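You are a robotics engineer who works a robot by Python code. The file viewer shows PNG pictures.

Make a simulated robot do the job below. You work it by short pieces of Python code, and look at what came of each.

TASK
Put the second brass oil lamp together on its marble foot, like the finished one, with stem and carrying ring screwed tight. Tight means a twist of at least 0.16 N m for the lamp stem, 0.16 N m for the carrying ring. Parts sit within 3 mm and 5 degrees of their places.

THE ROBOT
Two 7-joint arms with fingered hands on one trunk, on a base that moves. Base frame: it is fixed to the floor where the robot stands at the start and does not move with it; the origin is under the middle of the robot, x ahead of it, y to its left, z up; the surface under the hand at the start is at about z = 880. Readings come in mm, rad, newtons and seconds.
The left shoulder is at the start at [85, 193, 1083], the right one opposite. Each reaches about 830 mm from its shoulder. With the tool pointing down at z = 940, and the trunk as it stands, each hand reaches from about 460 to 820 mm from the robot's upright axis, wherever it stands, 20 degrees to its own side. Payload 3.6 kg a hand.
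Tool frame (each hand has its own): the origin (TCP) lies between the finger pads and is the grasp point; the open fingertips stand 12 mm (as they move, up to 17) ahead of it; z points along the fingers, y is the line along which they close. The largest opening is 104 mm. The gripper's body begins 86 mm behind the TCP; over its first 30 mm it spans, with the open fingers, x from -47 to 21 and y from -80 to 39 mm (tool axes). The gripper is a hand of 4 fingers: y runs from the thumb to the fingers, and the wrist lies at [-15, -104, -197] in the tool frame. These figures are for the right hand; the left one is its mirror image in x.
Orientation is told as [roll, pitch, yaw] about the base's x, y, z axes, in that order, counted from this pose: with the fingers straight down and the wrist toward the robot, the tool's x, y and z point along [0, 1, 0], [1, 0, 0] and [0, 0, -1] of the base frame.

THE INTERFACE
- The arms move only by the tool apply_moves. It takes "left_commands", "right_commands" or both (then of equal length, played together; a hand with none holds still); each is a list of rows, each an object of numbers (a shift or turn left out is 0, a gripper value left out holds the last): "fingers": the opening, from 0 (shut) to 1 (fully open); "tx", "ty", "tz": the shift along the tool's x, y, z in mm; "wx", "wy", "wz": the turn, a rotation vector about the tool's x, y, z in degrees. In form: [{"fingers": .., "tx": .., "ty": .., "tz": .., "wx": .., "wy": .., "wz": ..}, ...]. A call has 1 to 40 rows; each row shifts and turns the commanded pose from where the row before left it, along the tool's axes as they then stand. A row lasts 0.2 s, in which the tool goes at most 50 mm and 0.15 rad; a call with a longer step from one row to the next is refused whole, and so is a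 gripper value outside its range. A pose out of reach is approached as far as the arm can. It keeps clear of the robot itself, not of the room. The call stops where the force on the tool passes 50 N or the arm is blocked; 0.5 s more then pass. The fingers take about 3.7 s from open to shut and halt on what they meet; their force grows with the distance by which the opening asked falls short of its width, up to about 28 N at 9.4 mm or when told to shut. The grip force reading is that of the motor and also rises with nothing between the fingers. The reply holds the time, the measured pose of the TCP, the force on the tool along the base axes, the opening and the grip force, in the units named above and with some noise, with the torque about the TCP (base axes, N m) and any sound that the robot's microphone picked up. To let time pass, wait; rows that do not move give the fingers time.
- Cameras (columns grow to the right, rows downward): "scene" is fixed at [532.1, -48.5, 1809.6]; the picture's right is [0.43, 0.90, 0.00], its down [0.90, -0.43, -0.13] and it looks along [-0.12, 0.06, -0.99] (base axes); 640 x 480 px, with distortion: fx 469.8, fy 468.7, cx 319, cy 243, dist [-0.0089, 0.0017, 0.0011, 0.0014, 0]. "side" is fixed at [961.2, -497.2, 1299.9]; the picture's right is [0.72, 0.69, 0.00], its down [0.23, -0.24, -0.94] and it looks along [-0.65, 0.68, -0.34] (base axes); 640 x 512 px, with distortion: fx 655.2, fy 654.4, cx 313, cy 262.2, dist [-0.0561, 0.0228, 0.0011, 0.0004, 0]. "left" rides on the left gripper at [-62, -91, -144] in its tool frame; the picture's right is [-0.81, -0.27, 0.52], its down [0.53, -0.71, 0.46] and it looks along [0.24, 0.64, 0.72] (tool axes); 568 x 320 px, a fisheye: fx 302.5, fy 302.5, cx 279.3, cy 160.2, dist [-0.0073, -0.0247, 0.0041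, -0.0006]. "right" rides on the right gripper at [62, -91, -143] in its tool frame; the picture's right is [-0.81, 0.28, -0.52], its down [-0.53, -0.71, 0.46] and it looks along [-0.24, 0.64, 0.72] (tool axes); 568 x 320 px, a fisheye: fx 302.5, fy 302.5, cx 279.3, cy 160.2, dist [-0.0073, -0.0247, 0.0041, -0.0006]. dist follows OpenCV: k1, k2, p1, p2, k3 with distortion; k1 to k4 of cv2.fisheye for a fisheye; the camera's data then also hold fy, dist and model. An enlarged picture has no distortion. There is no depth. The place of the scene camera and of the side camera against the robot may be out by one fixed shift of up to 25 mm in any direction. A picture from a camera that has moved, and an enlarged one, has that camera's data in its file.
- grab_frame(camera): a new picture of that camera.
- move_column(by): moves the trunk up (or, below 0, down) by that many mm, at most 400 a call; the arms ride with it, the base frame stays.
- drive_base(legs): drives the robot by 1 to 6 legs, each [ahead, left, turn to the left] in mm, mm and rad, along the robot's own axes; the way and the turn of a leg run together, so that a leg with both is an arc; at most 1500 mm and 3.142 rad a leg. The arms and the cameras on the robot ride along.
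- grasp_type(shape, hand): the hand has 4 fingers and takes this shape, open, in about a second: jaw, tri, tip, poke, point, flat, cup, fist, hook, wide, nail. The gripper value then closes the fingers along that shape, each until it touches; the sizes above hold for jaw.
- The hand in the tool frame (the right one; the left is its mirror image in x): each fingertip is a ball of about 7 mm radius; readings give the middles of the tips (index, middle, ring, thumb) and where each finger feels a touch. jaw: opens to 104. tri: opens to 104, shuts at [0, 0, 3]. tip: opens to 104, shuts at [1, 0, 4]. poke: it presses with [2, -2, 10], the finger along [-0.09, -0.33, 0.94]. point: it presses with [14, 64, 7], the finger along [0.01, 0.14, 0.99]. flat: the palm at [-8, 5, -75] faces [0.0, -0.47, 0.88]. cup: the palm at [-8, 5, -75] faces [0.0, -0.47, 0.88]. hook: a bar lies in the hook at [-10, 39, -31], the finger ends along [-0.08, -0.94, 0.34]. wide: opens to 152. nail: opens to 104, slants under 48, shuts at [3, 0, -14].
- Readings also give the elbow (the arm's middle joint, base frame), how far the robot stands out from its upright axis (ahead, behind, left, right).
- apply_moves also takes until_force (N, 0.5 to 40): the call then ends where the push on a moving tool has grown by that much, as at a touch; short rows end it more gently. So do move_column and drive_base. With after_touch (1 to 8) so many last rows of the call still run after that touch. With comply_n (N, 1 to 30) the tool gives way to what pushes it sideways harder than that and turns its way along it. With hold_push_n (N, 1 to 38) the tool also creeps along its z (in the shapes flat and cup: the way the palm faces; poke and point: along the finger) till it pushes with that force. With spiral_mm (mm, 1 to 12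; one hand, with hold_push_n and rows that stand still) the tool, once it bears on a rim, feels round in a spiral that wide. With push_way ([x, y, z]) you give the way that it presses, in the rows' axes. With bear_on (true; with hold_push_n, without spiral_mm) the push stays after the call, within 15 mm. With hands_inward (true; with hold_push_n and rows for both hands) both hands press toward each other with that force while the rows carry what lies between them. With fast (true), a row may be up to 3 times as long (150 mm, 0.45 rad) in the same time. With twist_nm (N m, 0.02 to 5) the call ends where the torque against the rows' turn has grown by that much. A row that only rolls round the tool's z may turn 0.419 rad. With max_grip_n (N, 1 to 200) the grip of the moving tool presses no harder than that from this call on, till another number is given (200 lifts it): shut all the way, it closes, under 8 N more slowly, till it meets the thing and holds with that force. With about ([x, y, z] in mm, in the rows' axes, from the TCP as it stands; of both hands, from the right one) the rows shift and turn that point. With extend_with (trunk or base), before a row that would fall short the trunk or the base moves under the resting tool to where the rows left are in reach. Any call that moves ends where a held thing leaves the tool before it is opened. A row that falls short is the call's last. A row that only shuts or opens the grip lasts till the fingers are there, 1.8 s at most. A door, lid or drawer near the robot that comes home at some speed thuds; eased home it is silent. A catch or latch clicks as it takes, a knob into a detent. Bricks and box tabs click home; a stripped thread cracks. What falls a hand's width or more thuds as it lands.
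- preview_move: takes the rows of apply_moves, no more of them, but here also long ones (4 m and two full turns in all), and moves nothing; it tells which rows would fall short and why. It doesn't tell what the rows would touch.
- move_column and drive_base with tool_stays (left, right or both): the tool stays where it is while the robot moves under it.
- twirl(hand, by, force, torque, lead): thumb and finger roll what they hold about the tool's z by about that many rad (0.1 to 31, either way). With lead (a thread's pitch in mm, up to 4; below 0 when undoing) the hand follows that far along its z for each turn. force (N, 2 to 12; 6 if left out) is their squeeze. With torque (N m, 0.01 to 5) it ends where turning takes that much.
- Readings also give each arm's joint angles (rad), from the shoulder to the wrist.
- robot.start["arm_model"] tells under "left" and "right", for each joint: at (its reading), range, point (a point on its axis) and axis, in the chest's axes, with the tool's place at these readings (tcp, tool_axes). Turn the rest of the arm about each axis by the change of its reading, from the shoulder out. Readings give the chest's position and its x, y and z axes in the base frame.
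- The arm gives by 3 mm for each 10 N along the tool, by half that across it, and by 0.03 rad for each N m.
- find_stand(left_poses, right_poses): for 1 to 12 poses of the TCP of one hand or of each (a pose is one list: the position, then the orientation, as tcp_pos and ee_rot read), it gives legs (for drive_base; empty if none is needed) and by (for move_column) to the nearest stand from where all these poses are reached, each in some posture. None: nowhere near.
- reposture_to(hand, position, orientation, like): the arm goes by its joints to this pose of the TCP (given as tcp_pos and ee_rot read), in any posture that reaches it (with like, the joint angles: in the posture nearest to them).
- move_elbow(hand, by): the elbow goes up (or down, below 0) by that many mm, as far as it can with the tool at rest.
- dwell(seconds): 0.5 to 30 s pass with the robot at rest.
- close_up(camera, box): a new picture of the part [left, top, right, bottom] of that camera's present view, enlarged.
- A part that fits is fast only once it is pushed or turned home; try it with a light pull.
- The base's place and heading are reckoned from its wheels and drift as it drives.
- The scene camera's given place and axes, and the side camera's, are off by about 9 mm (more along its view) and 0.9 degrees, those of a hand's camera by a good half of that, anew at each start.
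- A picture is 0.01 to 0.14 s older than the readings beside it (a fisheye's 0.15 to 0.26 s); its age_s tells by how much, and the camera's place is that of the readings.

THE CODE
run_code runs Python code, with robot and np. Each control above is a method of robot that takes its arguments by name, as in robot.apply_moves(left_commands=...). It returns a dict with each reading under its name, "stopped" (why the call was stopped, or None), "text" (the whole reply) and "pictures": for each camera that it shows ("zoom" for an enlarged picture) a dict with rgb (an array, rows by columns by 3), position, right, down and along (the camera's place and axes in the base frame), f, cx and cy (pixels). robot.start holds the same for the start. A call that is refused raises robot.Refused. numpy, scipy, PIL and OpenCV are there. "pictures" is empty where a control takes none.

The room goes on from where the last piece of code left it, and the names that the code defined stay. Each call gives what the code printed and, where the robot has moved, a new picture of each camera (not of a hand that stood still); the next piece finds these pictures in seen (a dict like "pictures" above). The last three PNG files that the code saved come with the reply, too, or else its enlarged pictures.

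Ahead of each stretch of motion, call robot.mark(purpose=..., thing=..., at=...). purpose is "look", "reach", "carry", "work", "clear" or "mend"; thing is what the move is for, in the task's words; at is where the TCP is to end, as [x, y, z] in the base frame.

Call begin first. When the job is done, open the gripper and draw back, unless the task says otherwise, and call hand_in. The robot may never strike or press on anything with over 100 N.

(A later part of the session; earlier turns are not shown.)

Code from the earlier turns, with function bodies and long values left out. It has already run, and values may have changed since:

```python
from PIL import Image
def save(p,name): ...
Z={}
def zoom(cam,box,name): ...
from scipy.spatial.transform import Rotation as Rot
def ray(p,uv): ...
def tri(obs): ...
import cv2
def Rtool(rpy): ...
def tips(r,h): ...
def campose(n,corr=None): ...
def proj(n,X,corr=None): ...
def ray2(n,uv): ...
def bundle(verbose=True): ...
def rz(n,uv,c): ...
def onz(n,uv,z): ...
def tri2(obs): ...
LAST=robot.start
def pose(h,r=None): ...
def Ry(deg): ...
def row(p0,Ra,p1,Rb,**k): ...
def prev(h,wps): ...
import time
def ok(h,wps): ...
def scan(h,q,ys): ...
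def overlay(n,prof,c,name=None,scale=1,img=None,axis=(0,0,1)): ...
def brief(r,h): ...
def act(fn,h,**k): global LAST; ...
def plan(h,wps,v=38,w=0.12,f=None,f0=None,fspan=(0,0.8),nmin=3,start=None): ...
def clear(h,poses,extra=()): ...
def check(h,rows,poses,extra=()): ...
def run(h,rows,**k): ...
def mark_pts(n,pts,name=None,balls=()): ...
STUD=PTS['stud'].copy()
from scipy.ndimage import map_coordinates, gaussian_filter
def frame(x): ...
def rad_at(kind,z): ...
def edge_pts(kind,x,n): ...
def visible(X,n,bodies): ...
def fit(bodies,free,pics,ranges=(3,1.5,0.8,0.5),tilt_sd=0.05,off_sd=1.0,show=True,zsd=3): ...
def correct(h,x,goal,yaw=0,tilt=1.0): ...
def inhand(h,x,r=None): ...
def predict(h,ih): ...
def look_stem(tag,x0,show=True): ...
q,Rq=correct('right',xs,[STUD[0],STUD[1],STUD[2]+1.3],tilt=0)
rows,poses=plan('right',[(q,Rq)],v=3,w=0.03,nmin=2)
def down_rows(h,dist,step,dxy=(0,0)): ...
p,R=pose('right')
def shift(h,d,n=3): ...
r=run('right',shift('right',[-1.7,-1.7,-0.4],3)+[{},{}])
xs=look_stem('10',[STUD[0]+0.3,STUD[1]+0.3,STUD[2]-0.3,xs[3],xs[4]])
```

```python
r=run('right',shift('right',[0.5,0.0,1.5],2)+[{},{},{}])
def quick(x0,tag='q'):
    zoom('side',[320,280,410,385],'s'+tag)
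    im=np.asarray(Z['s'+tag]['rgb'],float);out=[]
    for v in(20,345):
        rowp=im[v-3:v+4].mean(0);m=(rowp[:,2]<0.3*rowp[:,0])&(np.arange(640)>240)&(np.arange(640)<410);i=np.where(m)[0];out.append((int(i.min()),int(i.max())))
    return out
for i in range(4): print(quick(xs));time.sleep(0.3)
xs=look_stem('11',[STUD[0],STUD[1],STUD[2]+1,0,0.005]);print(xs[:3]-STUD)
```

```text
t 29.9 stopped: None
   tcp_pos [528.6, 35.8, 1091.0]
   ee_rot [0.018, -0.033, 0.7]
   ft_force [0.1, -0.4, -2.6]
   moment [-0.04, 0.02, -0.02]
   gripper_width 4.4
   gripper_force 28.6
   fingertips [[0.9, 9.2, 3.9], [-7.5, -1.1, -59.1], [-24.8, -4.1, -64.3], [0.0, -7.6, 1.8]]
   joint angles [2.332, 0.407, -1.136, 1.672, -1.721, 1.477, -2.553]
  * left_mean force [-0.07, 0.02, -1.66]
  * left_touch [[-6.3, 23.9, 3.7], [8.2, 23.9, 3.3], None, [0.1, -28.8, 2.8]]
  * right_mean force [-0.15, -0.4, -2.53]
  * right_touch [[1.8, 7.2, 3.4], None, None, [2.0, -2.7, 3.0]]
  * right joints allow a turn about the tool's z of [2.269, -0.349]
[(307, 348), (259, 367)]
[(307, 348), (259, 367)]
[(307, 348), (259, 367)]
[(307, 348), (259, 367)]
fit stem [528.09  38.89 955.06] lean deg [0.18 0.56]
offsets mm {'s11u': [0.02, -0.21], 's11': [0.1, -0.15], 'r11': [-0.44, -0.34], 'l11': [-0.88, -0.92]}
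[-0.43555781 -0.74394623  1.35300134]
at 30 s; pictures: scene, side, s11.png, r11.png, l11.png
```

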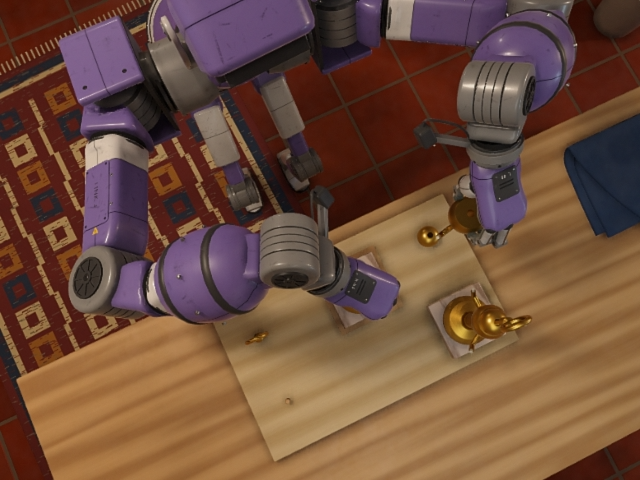

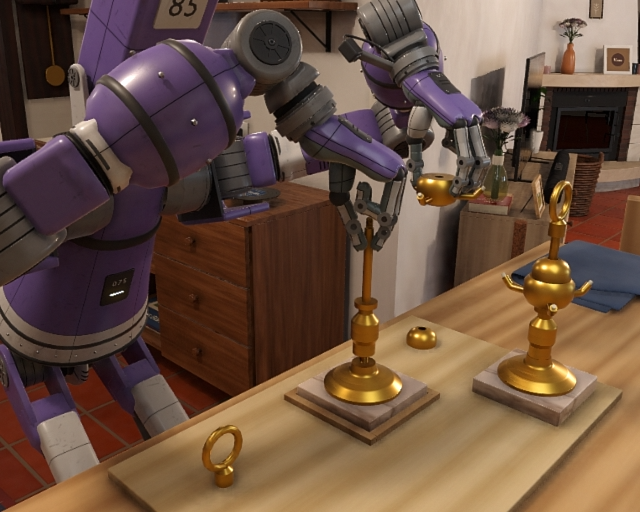

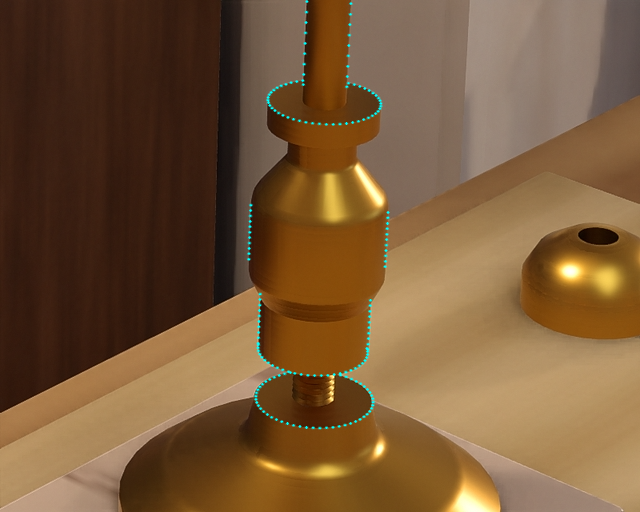

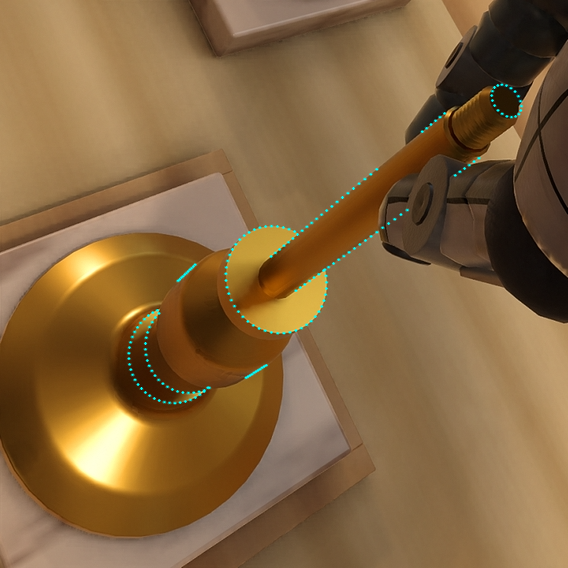

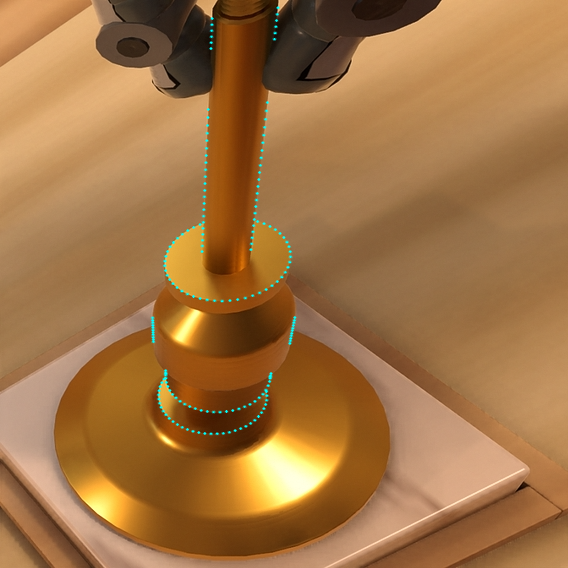

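```python
r=run('right',shift('right',[0,0.2,-1],1)+down_rows('right',11,1.0),until_force=5)
p,R=pose('right')
xs=look_stem('12',[STUD[0],STUD[1],p[2]-135.7,0,0.005]);print(xs[:3]-STUD)
```

```text
t 32.5 stopped: stopped in row 11 (right hand): the force on the tool changed by as much as was asked; the commanded pose now lies on the row's line, as far along as the tool got
   tcp_pos [529.1, 35.4, 1085.3]
   ee_rot [0.018, -0.033, 0.7]
   ft_force [-0.3, -1.2, -1.3]
   moment [-0.02, -0.02, -0.01]
   gripper_width 4.3
   gripper_force 28.0
   fingertips [[0.9, 9.2, 3.9], [-7.8, -2.5, -58.6], [-24.8, -4.1, -64.3], [0.0, -7.6, 1.8]]
   joint angles [2.32, 0.414, -1.141, 1.688, -1.731, 1.466, -2.546]
  * left_touch [[-5.7, 24.9, 4.3], [8.1, 24.0, 4.3], None, [-0.4, -29.5, 3.7]]
  * right_touch [[1.3, 5.3, 3.0], None, None, [0.6, -2.7, 2.8]]
  * right joints allow a turn about the tool's z of [2.269, -0.349]
  * stopped in row 11 (right hand) the force on the tool changed by as much as was asked; the commanded pose now lies on the row's line, as far along as the tool got
fit stem [528.45  39.66 947.96] lean deg [ 0.22 -0.22]
offsets mm {'s12u': [-0.19, -0.27], 's12': [-0.24, -0.25], 'r12': [0.32, 1.05], 'l12': [-0.76, -0.93]}
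[-0.07240437  0.03292914 -5.74828385]
at 33 s; pictures: scene, right, side, s12.png, r12.png, l12.png
```

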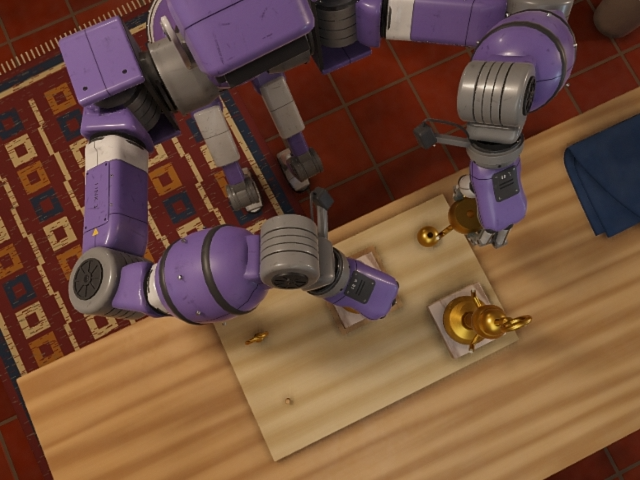

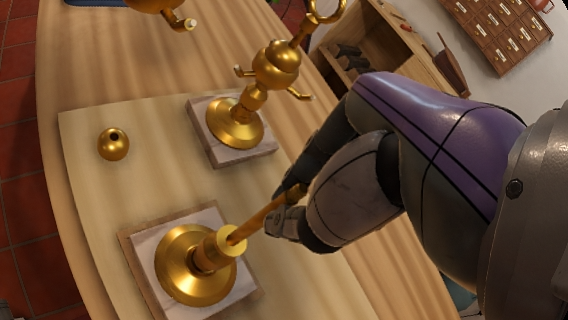

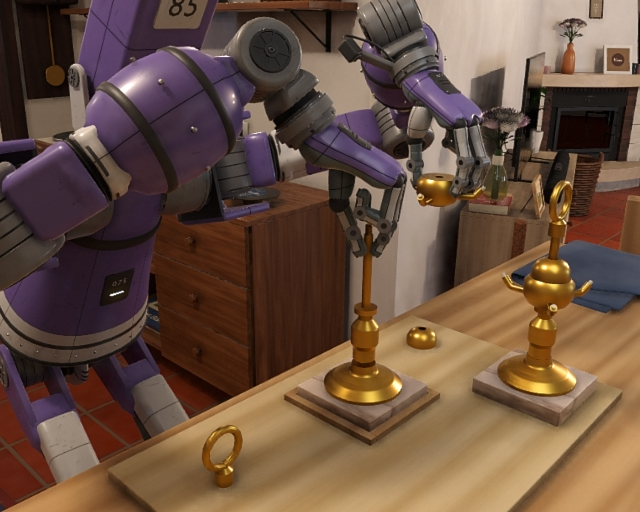

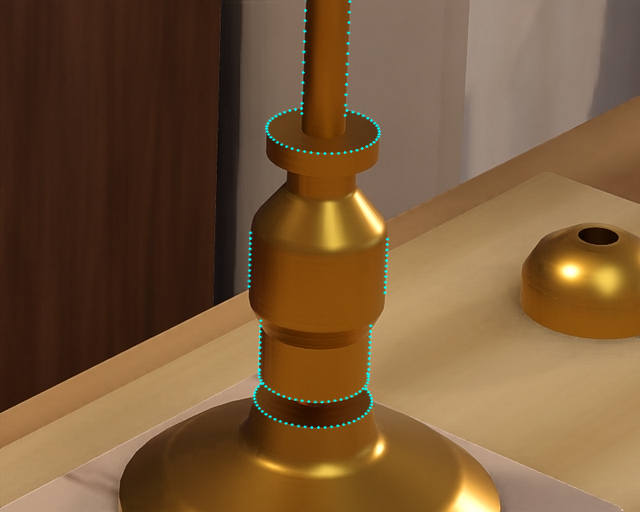

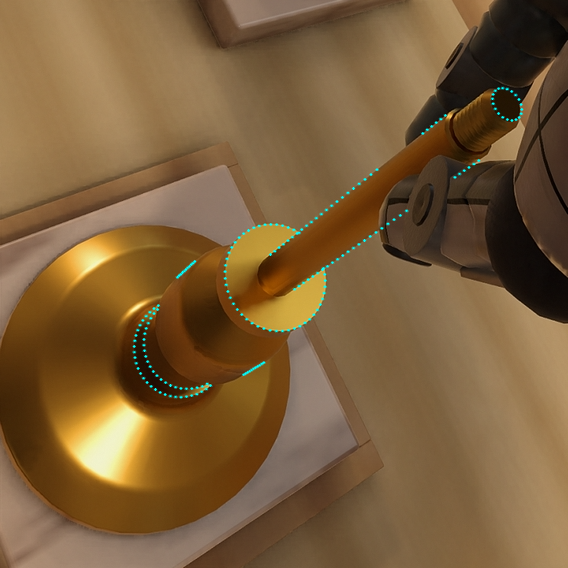

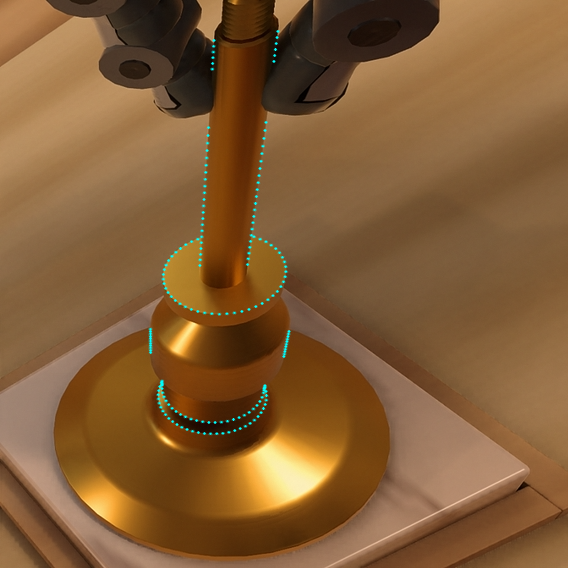

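```python
p,R=pose('right')
robot.mark(purpose='work',thing='lamp stem',at=[float(p[0]),float(p[1]),float(p[2]-6)])
r=act(robot.twirl,'right',hand='right',by=6.3,force=6,torque=0.2,lead=1.5)
xs=look_stem('13',[STUD[0],STUD[1],xs[2]-1.0,0,0]);print(xs[:3]-STUD)
```

```text
t 71.3 stopped: None
   tcp_pos [526.4, 38.2, 1081.2]
   ee_rot [0.04, 0.017, -0.823]
   ft_force [0.0, 0.2, 0.3]
   moment [-0.01, 0.01, 0.02]
   gripper_width 8.2
   gripper_force 0.1
   fingertips [[0.8, 11.8, 3.5], [-8.5, -2.9, -58.4], [-24.9, -4.1, -66.0], [-4.2, -12.1, 2.8]]
   joint angles [2.745, 0.035, -1.679, 1.375, -1.552, 1.899, -1.096]
  * left_mean force [0.15, 0.11, -1.73]
  * left_touch [[-5.9, 24.6, 4.4], [8.2, 23.9, 3.8], None, [0.2, -29.0, 2.8]]
  * right_mean force [0.16, 0.76, 0.13]
  * fingers rolled 6.301
  * strokes 8
fit stem [528.69  39.41 947.52] lean deg [-0.24  0.15]
offsets mm {'s13u': [-0.07, -0.63], 's13': [-0.22, -0.58], 'r13': [1.28, 0.98], 'l13': [-1.39, -0.16]}
[ 0.16897386 -0.21955778 -6.18688423]
at 71 s; pictures: scene, right, side, s13.png, r13.png, l13.png
```

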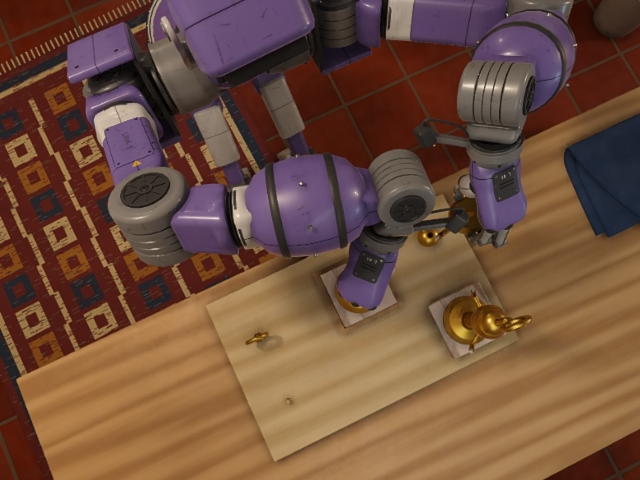

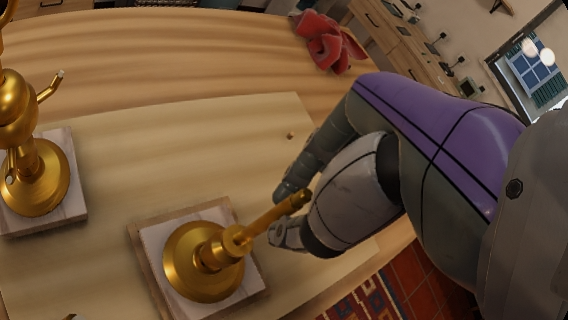

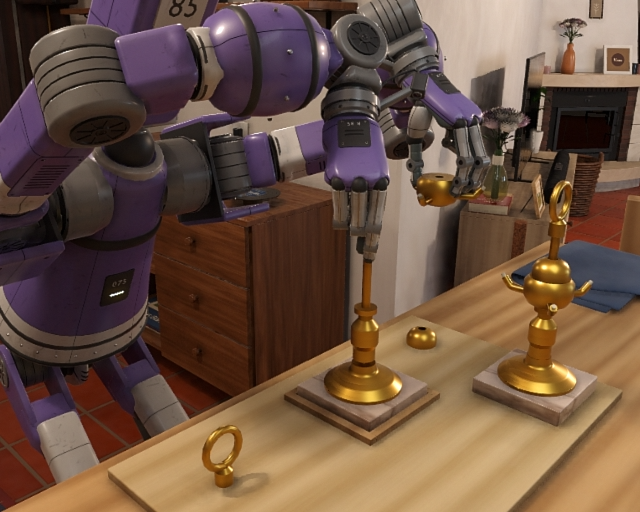

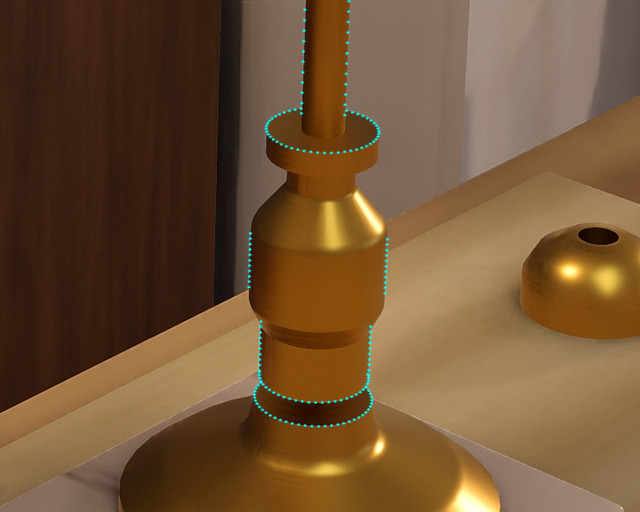

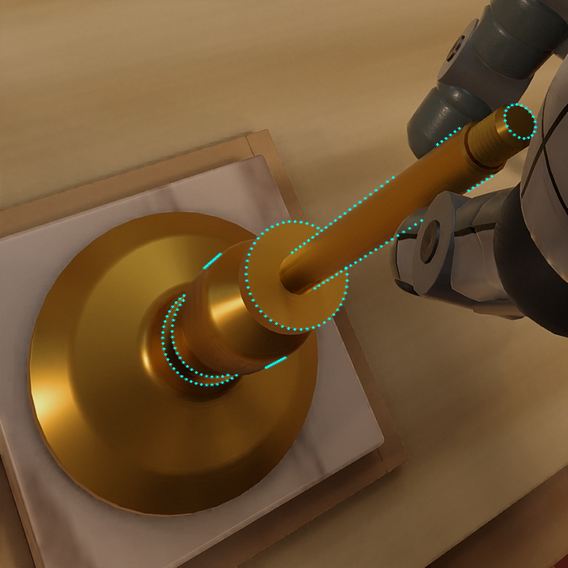

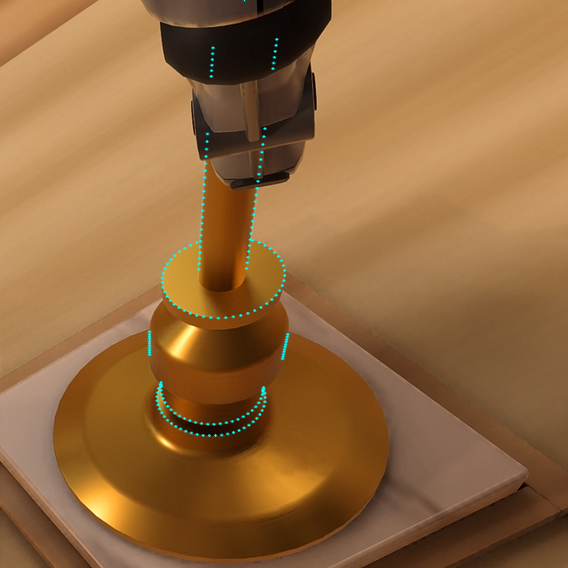

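```python
print(r['text'])
a=np.asarray(Z['s12']['rgb'])[330:450,230:400];b=np.asarray(Z['s13']['rgb'])[330:450,230:400]
Image.fromarray(cv2.resize(np.hstack([a,b]).astype(np.uint8),None,fx=3,fy=3,interpolation=cv2.INTER_CUBIC)).save('cmp.png')
zoom('right',[265,165,335,235],'r13b');zoom('left',[225,130,385,320],'l13b');
```

```text
time_s: 71.3
left_tcp_pos: [499.4, 217.1, 1120.8]
left_ee_rot: [-0.002, 0.007, -0.003]
left_ft_force: [-0.2, -0.7, -2.5]
left_mean force: [0.15, 0.11, -1.73]
left_moment: [-0.01, -0.03, 0.0]
left_gripper_width: 42.9
left_gripper_force: 18.4
left_shape: tri
left_fingertips: [[-8.9, 28.4, 5.0], [9.3, 27.7, 4.0], [24.7, -4.2, -65.9], [-0.4, -33.1, 3.9]]
left_touch: [[-5.9, 24.6, 4.4], [8.2, 23.9, 3.8], -, [0.2, -29.0, 2.8]]
left_joint angles: [2.436, 0.956, -1.091, 1.918, 1.435, -1.806, 0.895]
left_elbow: [274.7, 433.3, 1150.4]
right_tcp_pos: [526.4, 38.2, 1081.2]
right_ee_rot: [0.04, 0.017, -0.823]
right_ft_force: [0.0, 0.2, 0.3]
right_mean force: [0.16, 0.76, 0.13]
right_moment: [-0.01, 0.01, 0.02]
right_gripper_width: 8.2
right_gripper_force: 0.1
right_shape: tip
right_fingertips: [[0.8, 11.8, 3.5], [-8.5, -2.9, -58.4], [-24.9, -4.1, -66.0], [-4.2, -12.1, 2.8]]
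right_joint angles: [2.745, 0.035, -1.679, 1.375, -1.552, 1.899, -1.096]
right_elbow: [346.5, -174.8, 1252.6]
trunk travel left (down, up): [-312.0, 224.0]
robot x, y, heading: [-0.8, -0.4, 0.001]
stands out: [568.0, 282.0, 507.0, 260.0]
chest position: [67.5, -0.3, 1093.1]
chest axes: [[0.8321, 0.0, -0.5546], [0.0, 1.0, 0.0], [0.5546, 0.0, 0.8321]]
fingers rolled: 6.301
strokes: 8
at 71 s; pictures: cmp.png, r13b.png, l13b.png
```

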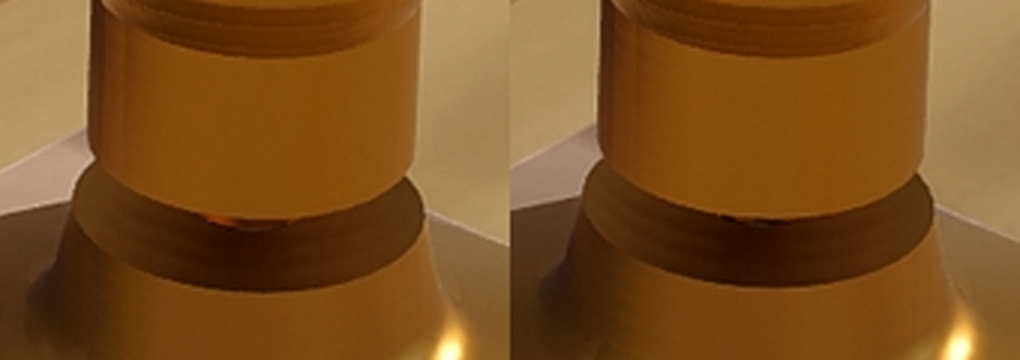

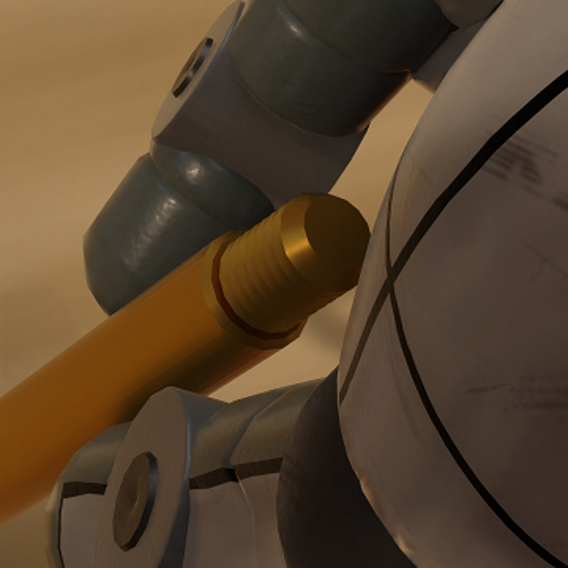

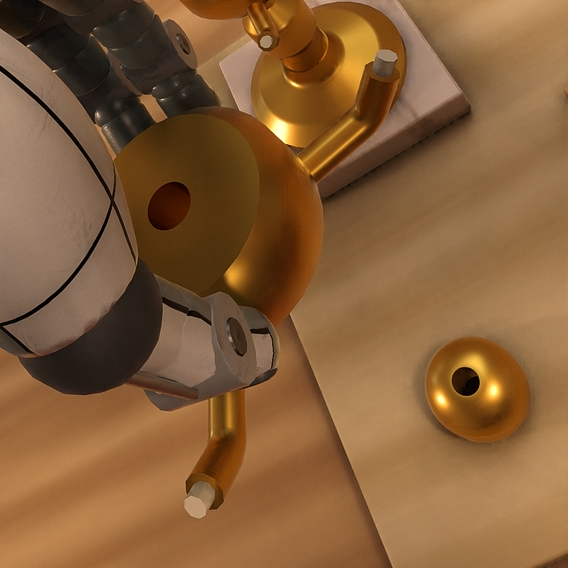

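```python
def stem_abs(x0,tag,show=False,pics=('s','t')):
    zoom('side',[320,280,410,385],'s'+tag);zoom('right',[160,170,320,300],'r'+tag)
    B=fit({'stem':x0},['stem'],['s'+tag,'r'+tag],off_sd=0.02,show=show,tilt_sd=0.002)
    return B['stem']
B=fit({'stem':xs},['stem'],['s13','l13'],off_sd=0.01,show=False,tilt_sd=0.001)
B0=fit({'stem':xs},['stem'],['s12','l12'],off_sd=0.01,show=False,tilt_sd=0.001)
AX=np.array([527.7,39.6])
rows,poses=plan('right',[((AX[0],AX[1],1080),55)],w=0.145,f=0.19)
rows=[{'fingers':0.19}]+rows
pl,Rl=pose('left');lrows,lposes=plan('left',[(pl+[0,70,0],None)],v=12)
lrows+= [{}]*(len(rows)-len(lrows))
print(robot.preview_move(right_commands=rows+[{'wz':12}]*10,left_commands=lrows+[{}]*10)['text'])
r=act(robot.apply_moves,'right',right_commands=rows,left_commands=lrows)
r=run('right',[{'fingers':0.0}],max_grip_n=28)
```

```text
fit stem [528.9   40.25 948.06] lean deg [-0.15 -0.02]
offsets mm {'s13': [-0.01, 0.0], 'l13': [-0.0, -0.0]}
fit stem [529.3   39.35 948.43] lean deg [-0.1   0.08]
offsets mm {'s12': [-0.02, 0.0], 'l12': [-0.01, -0.0]}
every row is in reach
left fingertips at the last pose, as now bent (base frame): [[527.0, 277.0, 1117.0], [527.0, 295.0, 1117.0], [495.0, 311.0, 1187.0], [466.0, 286.0, 1118.0]]
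right fingertips at the last pose, as now bent (base frame): [[533.0, 30.0, 1076.0], [520.0, 39.0, 1138.0], [504.0, 33.0, 1146.0], [519.0, 49.0, 1077.0]]
t 75.1 stopped: None
   tcp_pos [527.7, 40.4, 1079.6]
   ee_rot [0.002, 0.004, 0.957]
   ft_force [0.2, 0.3, 0.0]
   moment [-0.01, 0.0, 0.0]
   gripper_width 19.4
   gripper_force 0.0
   fingertips [[-0.1, 15.7, 4.2], [-9.1, -3.0, -47.4], [-25.1, -8.1, -56.5], [0.7, -18.0, 3.1]]
   joint angles [2.466, 0.436, -1.363, 1.583, -1.436, 1.274, -2.875]
  * left_touch [[-5.7, 24.3, 4.7], [7.3, 23.2, 3.7], None, [-0.7, -30.1, 2.9]]
  * left joints allow a turn about the tool's z of [1.745, -1.047]
  * right joints allow a turn about the tool's z of [2.443, 0.0]
t 76.6 stopped: None
   tcp_pos [526.6, 40.3, 1078.6]
   ee_rot [0.006, 0.004, 0.956]
   ft_force [-2.0, 0.6, 0.0]
   moment [0.01, 0.0, 0.01]
   gripper_width 4.1
   gripper_force 28.1
   fingertips [[1.8, 7.3, 2.9], [-9.1, -4.1, -53.2], [-24.7, -7.0, -60.7], [-2.5, -10.3, 2.9]]
   joint angles [2.466, 0.438, -1.363, 1.587, -1.436, 1.272, -2.871]
  * left_mean force [0.33, -0.17, -1.74]
  * left_touch [[-6.1, 24.8, 3.3], [8.1, 23.5, 3.2], None, [0.0, -29.0, 2.9]]
  * right_mean force [-0.51, -0.23, -0.15]
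  * right_touch [[1.8, 4.7, 2.9], None, None, [-1.4, -5.5, 3.1]]
  * right joints allow a turn about the tool's z of [2.443, 0.0]
at 77 s; pictures: scene, right, left, side
```

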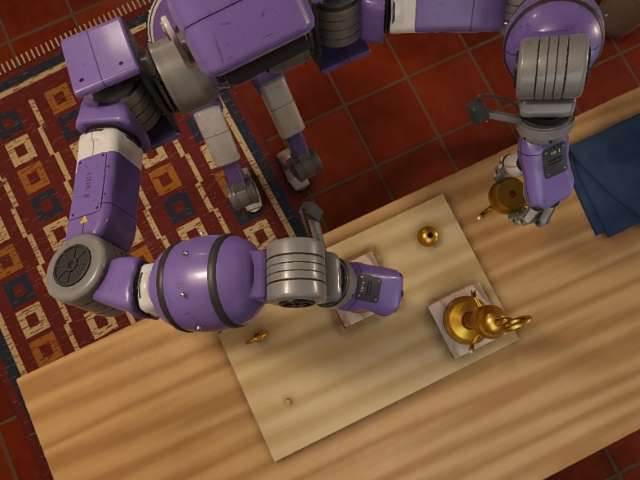

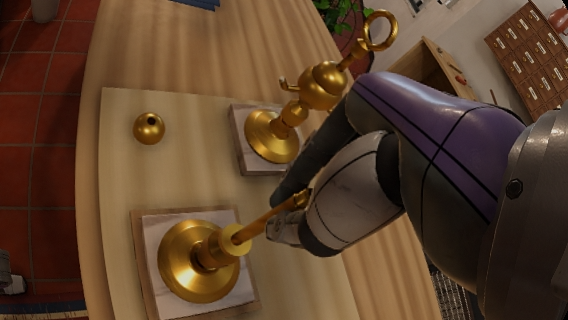

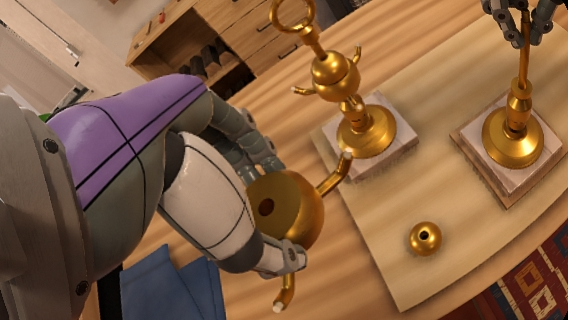

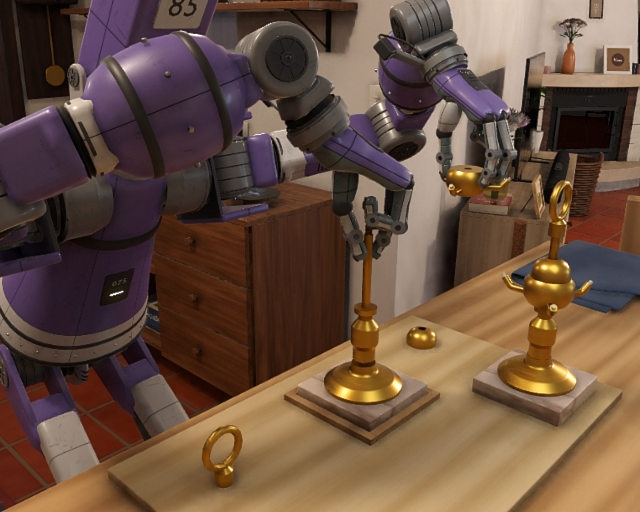

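```python
def stem_z(tag,z0):
    zoom('side',[320,280,410,385],'s'+tag)
    n='s'+tag;x=[528.9,40.2,z0,0,0]
    zoom('left',[480,60,568,170],'l'+tag)
    return fit({'stem':x},['stem'],[n],off_sd=0.01,show=False,tilt_sd=0.003)['stem']
def gap(n):
    # vertical distance between the stem's lower front edge and the boss's upper front edge
    im=gaussian_filter(np.asarray(Z[n]['rgb'],float)[:,306:322,0].mean(1),0.8);g=np.diff(im)
    a=395+g[395:432].argmin();b=420+g[420:432].argmax();c=145+g[145:185].argmin()
    def sub(i): return i+0.5+0.5*(g[i-1]-g[i+1])/(g[i-1]-2*g[i]+g[i+1])
    return dict(bottom=round(sub(a),1),boss=round(sub(b),1),collar=round(sub(c),1),gap_mm=round((sub(b)-sub(a))/3.98,2))
print(gap('s12'),gap('s13'))
r=run('right',[{'wz':6}]+[{'wz':12}]*9+[{'wz':6}],hold_push_n=3,twist_nm=0.2)
zoom('side',[320,280,410,385],'s14');print(gap('s14'))
```

```text
{'bottom': np.float64(402.5), 'boss': np.float64(426.9), 'collar': np.float64(175.7), 'gap_mm': np.float64(6.12)} {'bottom': np.float64(402.4), 'boss': np.float64(425.3), 'collar': np.float64(175.7), 'gap_mm': np.float64(5.75)}
t 79.4 stopped: None
   tcp_pos [526.3, 41.0, 1075.6]
   ee_rot [-0.012, -0.004, -1.139]
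   ft_force [-2.1, 2.6, 2.3]
   moment [-0.23, 0.32, 0.02]
   gripper_width 1.0
   gripper_force 28.1
   fingertips [[6.9, -24.8, -11.8], [-9.2, -0.5, -58.1], [-25.0, -3.8, -66.0], [-10.6, 9.8, -5.8]]
   joint angles [2.737, -0.115, -1.763, 1.127, -1.447, 2.039, -0.942]
  * left_touch [[-6.0, 25.4, 4.2], [7.4, 24.9, 4.2], None, [-0.3, -29.2, 3.1]]
  * right_touch [[3.5, 4.3, -33.0], None, None, [-4.9, 3.4, -10.2]]
  * right joints allow a turn about the tool's z of [0.349, -2.094]
{'bottom': np.float64(404.8), 'boss': np.float64(428.4), 'collar': np.float64(178.7), 'gap_mm': np.float64(5.94)}
at 79 s; pictures: scene, right, side, s14.png
```

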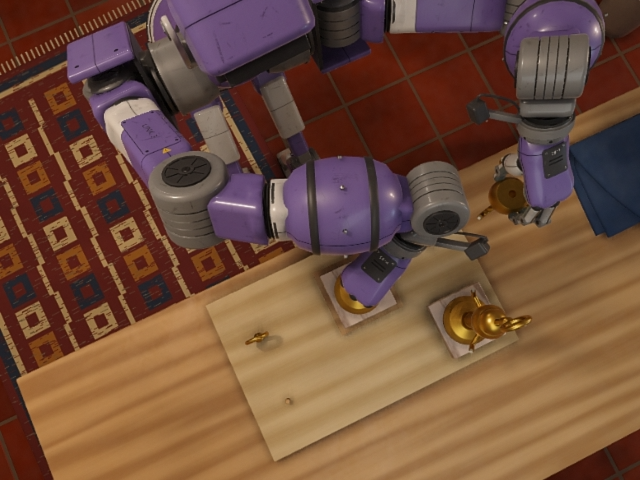

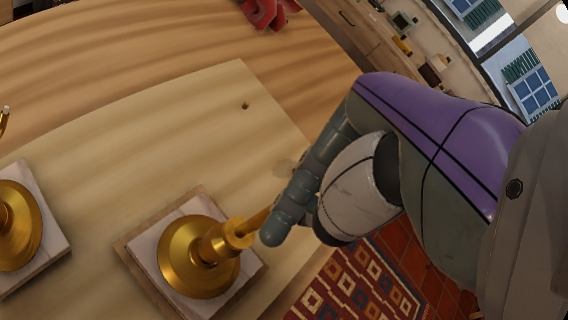

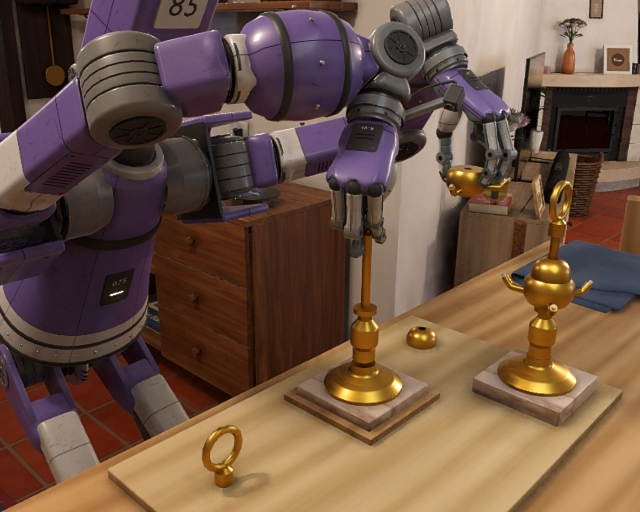

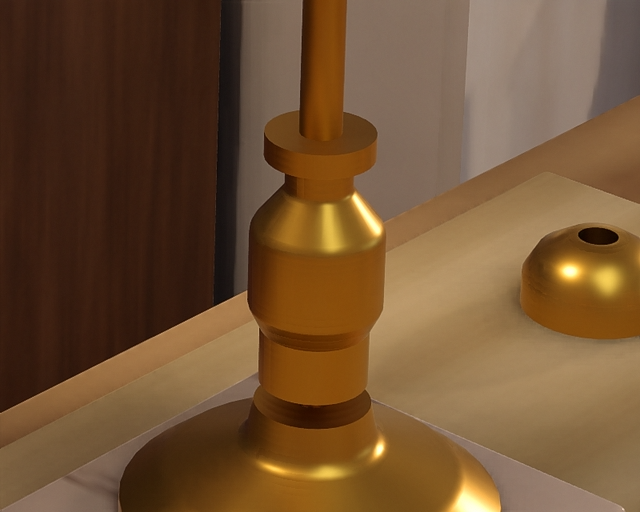

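```python
robot.mark(purpose='mend',thing='lamp stem',at=[528.5,39.5,980.])
r=run('right',[{'fingers':0.45}])
zoom('side',[320,280,410,385],'s15');print(gap('s15'))
def Rt(yaw,t): return Ry(yaw)@Rot.from_euler('y',t,degrees=True).as_matrix()
for t in(22,30,40):
    out=[]
    for y0 in(30,45,60,75,90):
        wps=[((528,39,1050),Rt(0,t)),((528,39,980),Rt(y0,t))]+[((528,39,980),Rt(y,t)) for y in range(y0-15,-136,-15)]
        s,_=ok('right',wps);print(t,y0,str(s)[:150])
```

```text
t 81.5 stopped: None
   tcp_pos [527.6, 40.0, 1074.0]
   ee_rot [-0.002, 0.002, -1.138]
   ft_force [-1.6, -1.5, 0.2]
   moment [0.04, -0.07, 0.0]
   gripper_width 47.0
   gripper_force 0.0
   fingertips [[-0.2, 30.7, 3.4], [-9.2, -3.5, -46.9], [-24.0, -7.0, -54.9], [0.4, -30.3, 3.8]]
   joint angles [2.758, -0.11, -1.796, 1.143, -1.414, 2.004, -0.934]
  * left_mean force [0.14, -0.05, -1.62]
  * left_touch [[-7.5, 23.2, 3.7], [8.0, 24.4, 4.1], None, [1.2, -28.2, 2.6]]
  * right_mean force [-3.31, 4.15, 8.82]
  * right_touch [None, [-3.5, 2.1, -31.5], None, None]
  * right joints allow a turn about the tool's z of [0.349, -2.094]
{'bottom': np.float64(405.6), 'boss': np.float64(428.2), 'collar': np.float64(178.5), 'gap_mm': np.float64(5.69)}
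22 30 row 13 (row 13: joint 2, 6 at its end (1 is at the shoulder); short by 2.0 mm and 0.14 rad; no clear posture reaches the last pose from here; it does 
22 45 row 14 (row 14: joint 2, 6 at its end (1 is at the shoulder); short by 2.0 mm and 0.14 rad; no clear posture reaches the last pose from here; it does 
22 60 row 15 (row 15: joint 2, 6 at its end (1 is at the shoulder); short by 2.0 mm and 0.14 rad; no clear posture reaches the last pose from here; it does 
22 75 row 2, 3, 16 (row 2: joint 7 at its end (1 is at the shoulder); short by 15.0 mm and 0.279 rad; no clear posture reaches the last pose from here; it d
22 90 row 2, 3, 4, 17 (row 2: joint 7 at its end (1 is at the shoulder); short by 24.0 mm and 0.541 rad; no clear posture reaches the last pose from here; i
30 30 row 13 (row 13: joint 2, 6 at its end (1 is at the shoulder); short by 2.0 mm and 0.157 rad; no clear posture reaches the last pose from here; it does
30 45 row 14 (row 14: joint 2, 6 at its end (1 is at the shoulder); short by 2.0 mm and 0.157 rad; no clear posture reaches the last pose from here; it does
30 60 row 15 (row 15: joint 2, 6 at its end (1 is at the shoulder); short by 2.0 mm and 0.157 rad; no clear posture reaches the last pose from here; it does
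30 75 row 2, 3, 16 (row 2: joint 7 at its end (1 is at the shoulder); short by 16.0 mm and 0.279 rad; no clear posture reaches the last pose from here; it d
30 90 row 2, 3, 4, 17 (row 2: joint 7 at its end (1 is at the shoulder); short by 25.0 mm and 0.559 rad; no clear posture reaches the last pose from here; i
40 30 row 13 (row 13: joint 2, 6 at its end (1 is at the shoulder); short by 1.0 mm and 0.209 rad; no clear posture reaches the last pose from here; it does
40 45 row 14 (row 14: joint 2, 6 at its end (1 is at the shoulder); short by 2.0 mm and 0.192 rad; no clear posture reaches the last pose from here; it does
40 60 row 15 (row 15: joint 2, 6 at its end (1 is at the shoulder); short by 1.0 mm and 0.209 rad; no clear posture reaches the last pose from here; it does
40 75 row 2, 3, 16 (row 2: joint 7 at its end (1 is at the shoulder); short by 16.0 mm and 0.279 rad; no clear posture reaches the last pose from here; it d
40 90 row 2, 3, 4, 17 (row 2: joint 7 at its end (1 is at the shoulder); short by 24.0 mm and 0.559 rad; no clear posture reaches the last pose from here; i
at 81 s; pictures: scene, right, side, s15.png
```

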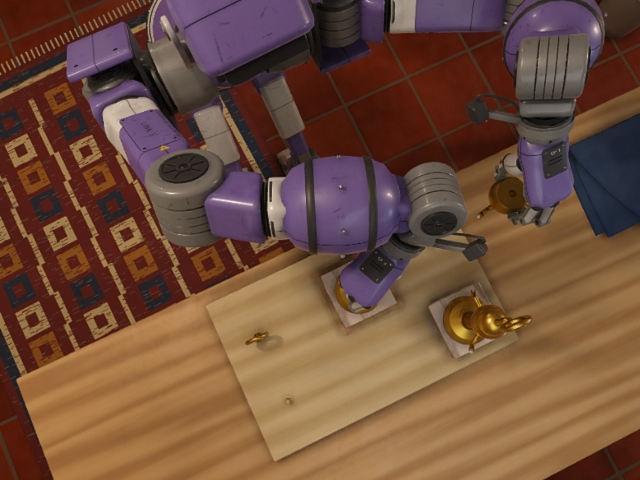

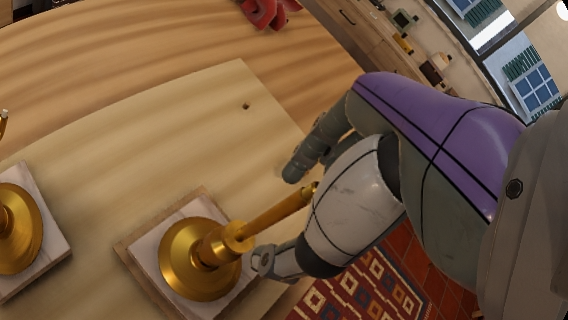

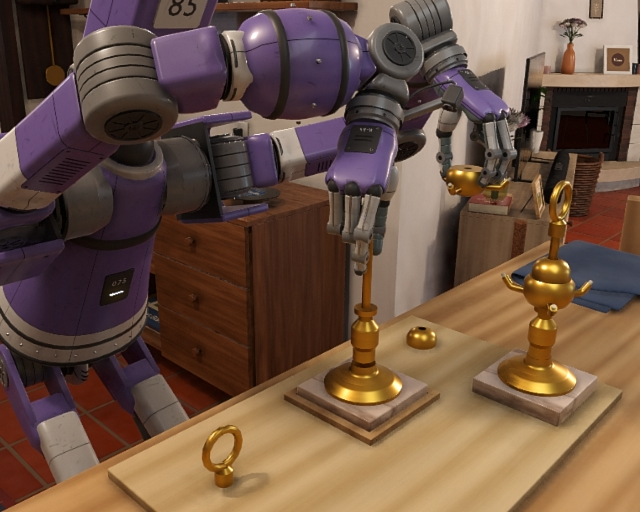

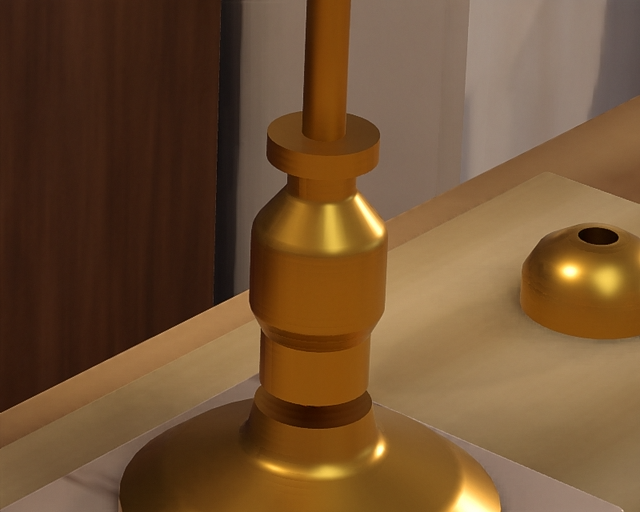

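```python
TILT=27;G=np.array([-0.6,0,3.7]);AX=np.array([528.0,39.3])
def gp(z,yaw,t=TILT): 
    R=Rt(yaw,t);return np.array([AX[0],AX[1],z])-R@G,R
rows,poses=plan('right',[gp(1080,-58,7),gp(1074,-15,TILT),gp(1040,20)],w=0.14,v=25)
if check('right',rows,poses):
    r=run('right',rows)
    if r['stopped'] is None:
        r=act(robot.grasp_type,'right',shape='tri',hand='right')
        rows,poses=plan('right',[gp(977.5,53)],w=0.13,v=20,f=0.47)
        r=run('right',rows)
        T=tips(LAST,'right')
        zoom('side',[290,200,430,385],'s16');zoom('right',[190,90,390,290],'r16');zoom('left',[470,20,568,170],'l16')
        for n in('s16','r16','l16'): mark_pts(n,[np.array([*AX,z]) for z in(947.4,1011.4,1109.4)],balls=T)
```

```text
15 rows; every row is in reach {'finlamp': (107.3, 'hand', 14)}
t 84.9 stopped: None
   tcp_pos [528.1, 38.2, 1043.3]
   ee_rot [0.471, 0.0, 0.347]
   ft_force [-0.4, -0.5, 0.2]
   moment [0.02, 0.0, -0.04]
   gripper_width 46.6
   gripper_force 0.0
   fingertips [[0.1, 29.9, 4.2], [-7.7, -3.6, -46.7], [-24.0, -7.0, -54.9], [0.4, -30.3, 3.8]]
   joint angles [2.384, 0.618, -1.44, 1.822, -1.607, 1.045, -2.037]
  * left_touch [[-6.8, 23.4, 3.7], [8.2, 24.4, 3.7], None, [-0.2, -28.9, 3.1]]
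  * right joints allow a turn about the tool's z of [2.269, -0.524]
t 85.8 stopped: None
   tcp_pos [528.3, 38.1, 1043.2]
   ee_rot [0.471, 0.0, 0.345]
   ft_force [-0.1, 0.2, 0.2]
   moment [0.0, 0.04, -0.01]
   gripper_width 96.3
   gripper_force 0.1
   fingertips [[9.2, 54.8, 3.8], [-9.3, 55.3, 5.0], [-24.0, -7.0, -54.9], [0.2, -58.7, 2.2]]
   joint angles [2.384, 0.618, -1.44, 1.822, -1.607, 1.045, -2.037]
  * left_touch [[-7.6, 23.7, 3.9], [7.5, 24.8, 4.1], None, [0.1, -29.2, 3.4]]
t 87.7 stopped: None
   tcp_pos [530.4, 38.0, 981.6]
   ee_rot [0.47, 0.0, 0.929]
   ft_force [-0.1, -0.2, 0.6]
   moment [0.01, -0.01, 0.0]
   gripper_width 48.7
   gripper_force 0.1
   fingertips [[9.7, 30.3, 4.1], [-8.9, 31.9, 4.3], [-24.0, -7.0, -54.9], [-0.5, -33.1, 3.2]]
   joint angles [2.143, 0.524, -1.335, 1.511, -1.222, 1.11, -2.972]
  * left_touch [[-6.9, 24.4, 4.4], [7.7, 24.0, 4.2], None, [0.6, -28.9, 3.5]]
  * right joints allow a turn about the tool's z of [2.443, 0.0]
at 88 s; pictures: scene, right, side, s16.png, r16.png, l16.png
```

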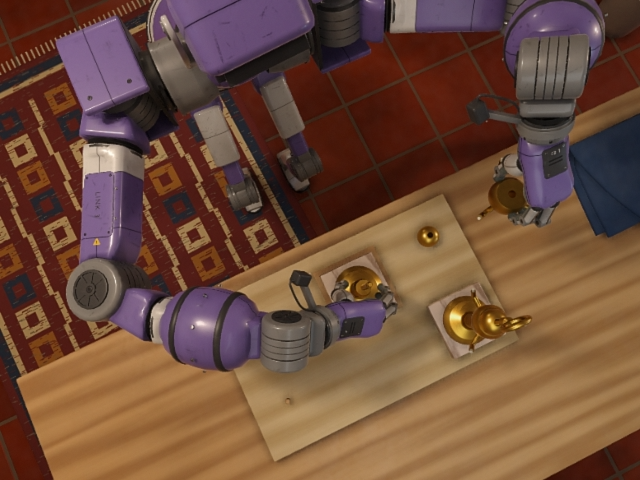

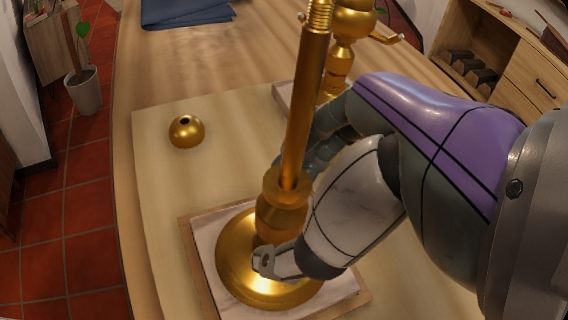

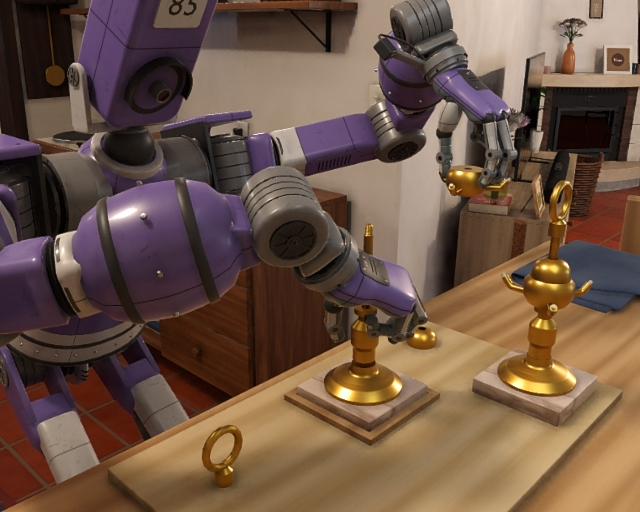

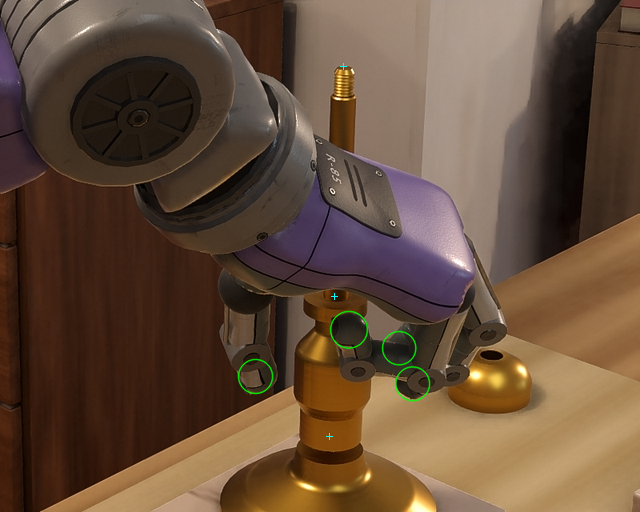

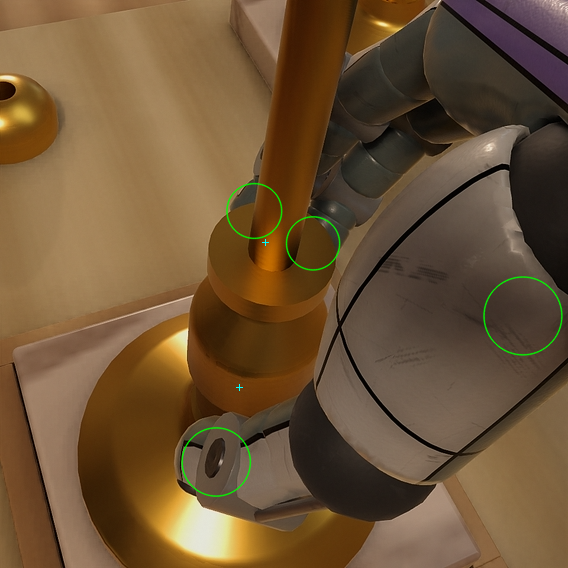

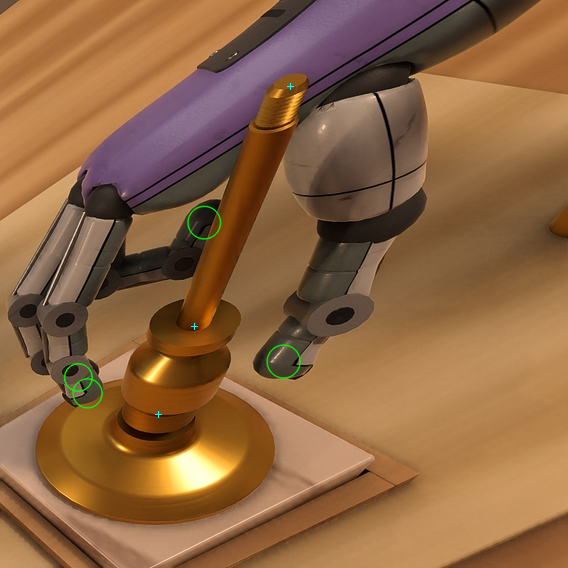

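```python
DN=np.array([-np.sin(np.radians(TILT)),0,np.cos(np.radians(TILT))])
def arc(total,sink=0,step=8.5,dn=None,ramp=True,**first):
    dn=DN if dn is None else dn
    n=int(np.ceil(abs(total)/step))+(1 if ramp else 0);w=np.ones(n)
    if ramp: w[0]=w[-1]=0.5
    w/=w.sum();rows=[]
    for a in w:
        v=dn*total*a;t=dn*sink*a
        rows.append(dict(wx=float(v[0]),wy=float(v[1]),wz=float(v[2]),tx=float(t[0]),ty=float(t[1]),tz=float(t[2])))
    rows[0].update(first);return rows
robot.mark(purpose='work',thing='lamp stem',at=[528.5,39.5,976.])
r=run('right',[{'fingers':0.0}],max_grip_n=20)
rows=arc(150,sink=1.0)
print(robot.preview_move(right_commands=rows)['text'])
if r['right_gripper_force']>8 and abs(np.array(r['right_ft_force'])).max()<8:
    r=run('right',rows,about=G.tolist(),twist_nm=0.2)
    print(r['right_elbow'],r['chest position'])
    zoom('side',[320,280,410,385],'s17');print(gap('s17'))
```

```text
t 89.6 stopped: None
   tcp_pos [529.9, 37.9, 981.5]
   ee_rot [0.47, 0.001, 0.926]
   ft_force [-1.7, 0.2, 0.6]
   moment [-0.04, -0.01, 0.07]
   gripper_width 26.1
   gripper_force 15.2
   fingertips [[9.0, 17.7, 3.4], [-9.1, 18.4, 4.6], [-25.1, -6.2, -59.4], [-0.3, -21.4, 2.9]]
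   joint angles [2.143, 0.525, -1.337, 1.515, -1.223, 1.108, -2.971]
  * left_mean force [0.1, -0.14, -1.6]
  * left_touch [[-7.3, 23.8, 4.3], [8.2, 23.8, 4.0], None, [-0.5, -28.9, 2.7]]
  * right_mean force [-0.17, -0.07, 0.02]
  * right_touch [[7.2, 14.1, 1.8], [-7.5, 14.8, 4.4], None, [-0.7, -16.7, 2.8]]
  * right joints allow a turn about the tool's z of [2.443, 0.0]
every row is in reach
right fingertips at the last pose, as now bent (base frame): [[537.0, 20.0, 983.0], [521.0, 20.0, 974.0], [481.0, 51.0, 1023.0], [533.0, 59.0, 978.0]]
t 93.8 stopped: None
   tcp_pos [529.0, 37.7, 980.0]
   ee_rot [0.468, -0.004, -1.688]
   ft_force [0.7, -2.4, 0.5]
   moment [0.0, -0.04, 0.02]
   gripper_width 23.3
   gripper_force 19.8
   fingertips [[10.0, 17.9, 4.1], [-9.1, 18.4, 4.6], [-24.9, -3.9, -66.6], [-0.1, -20.1, 2.0]]
   joint angles [2.567, -0.141, -1.833, 1.375, -1.543, 2.014, 0.063]
  * left_touch [[-7.2, 23.8, 4.0], [8.0, 24.3, 3.9], None, [-0.3, -29.4, 2.3]]
  * right_touch [[8.4, 13.8, 2.1], [-6.4, 15.9, 4.4], None, [0.2, -14.7, 2.1]]
  * right joints allow a turn about the tool's z of [2.967, -2.793]
[366.2, -123.5, 1198.1] [67.8, -0.8, 1092.6]
{'bottom': np.float64(407.7), 'boss': np.float64(428.2), 'collar': np.float64(181.3), 'gap_mm': np.float64(5.15)}
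at 94 s; pictures: scene, right, side, s17.png
```

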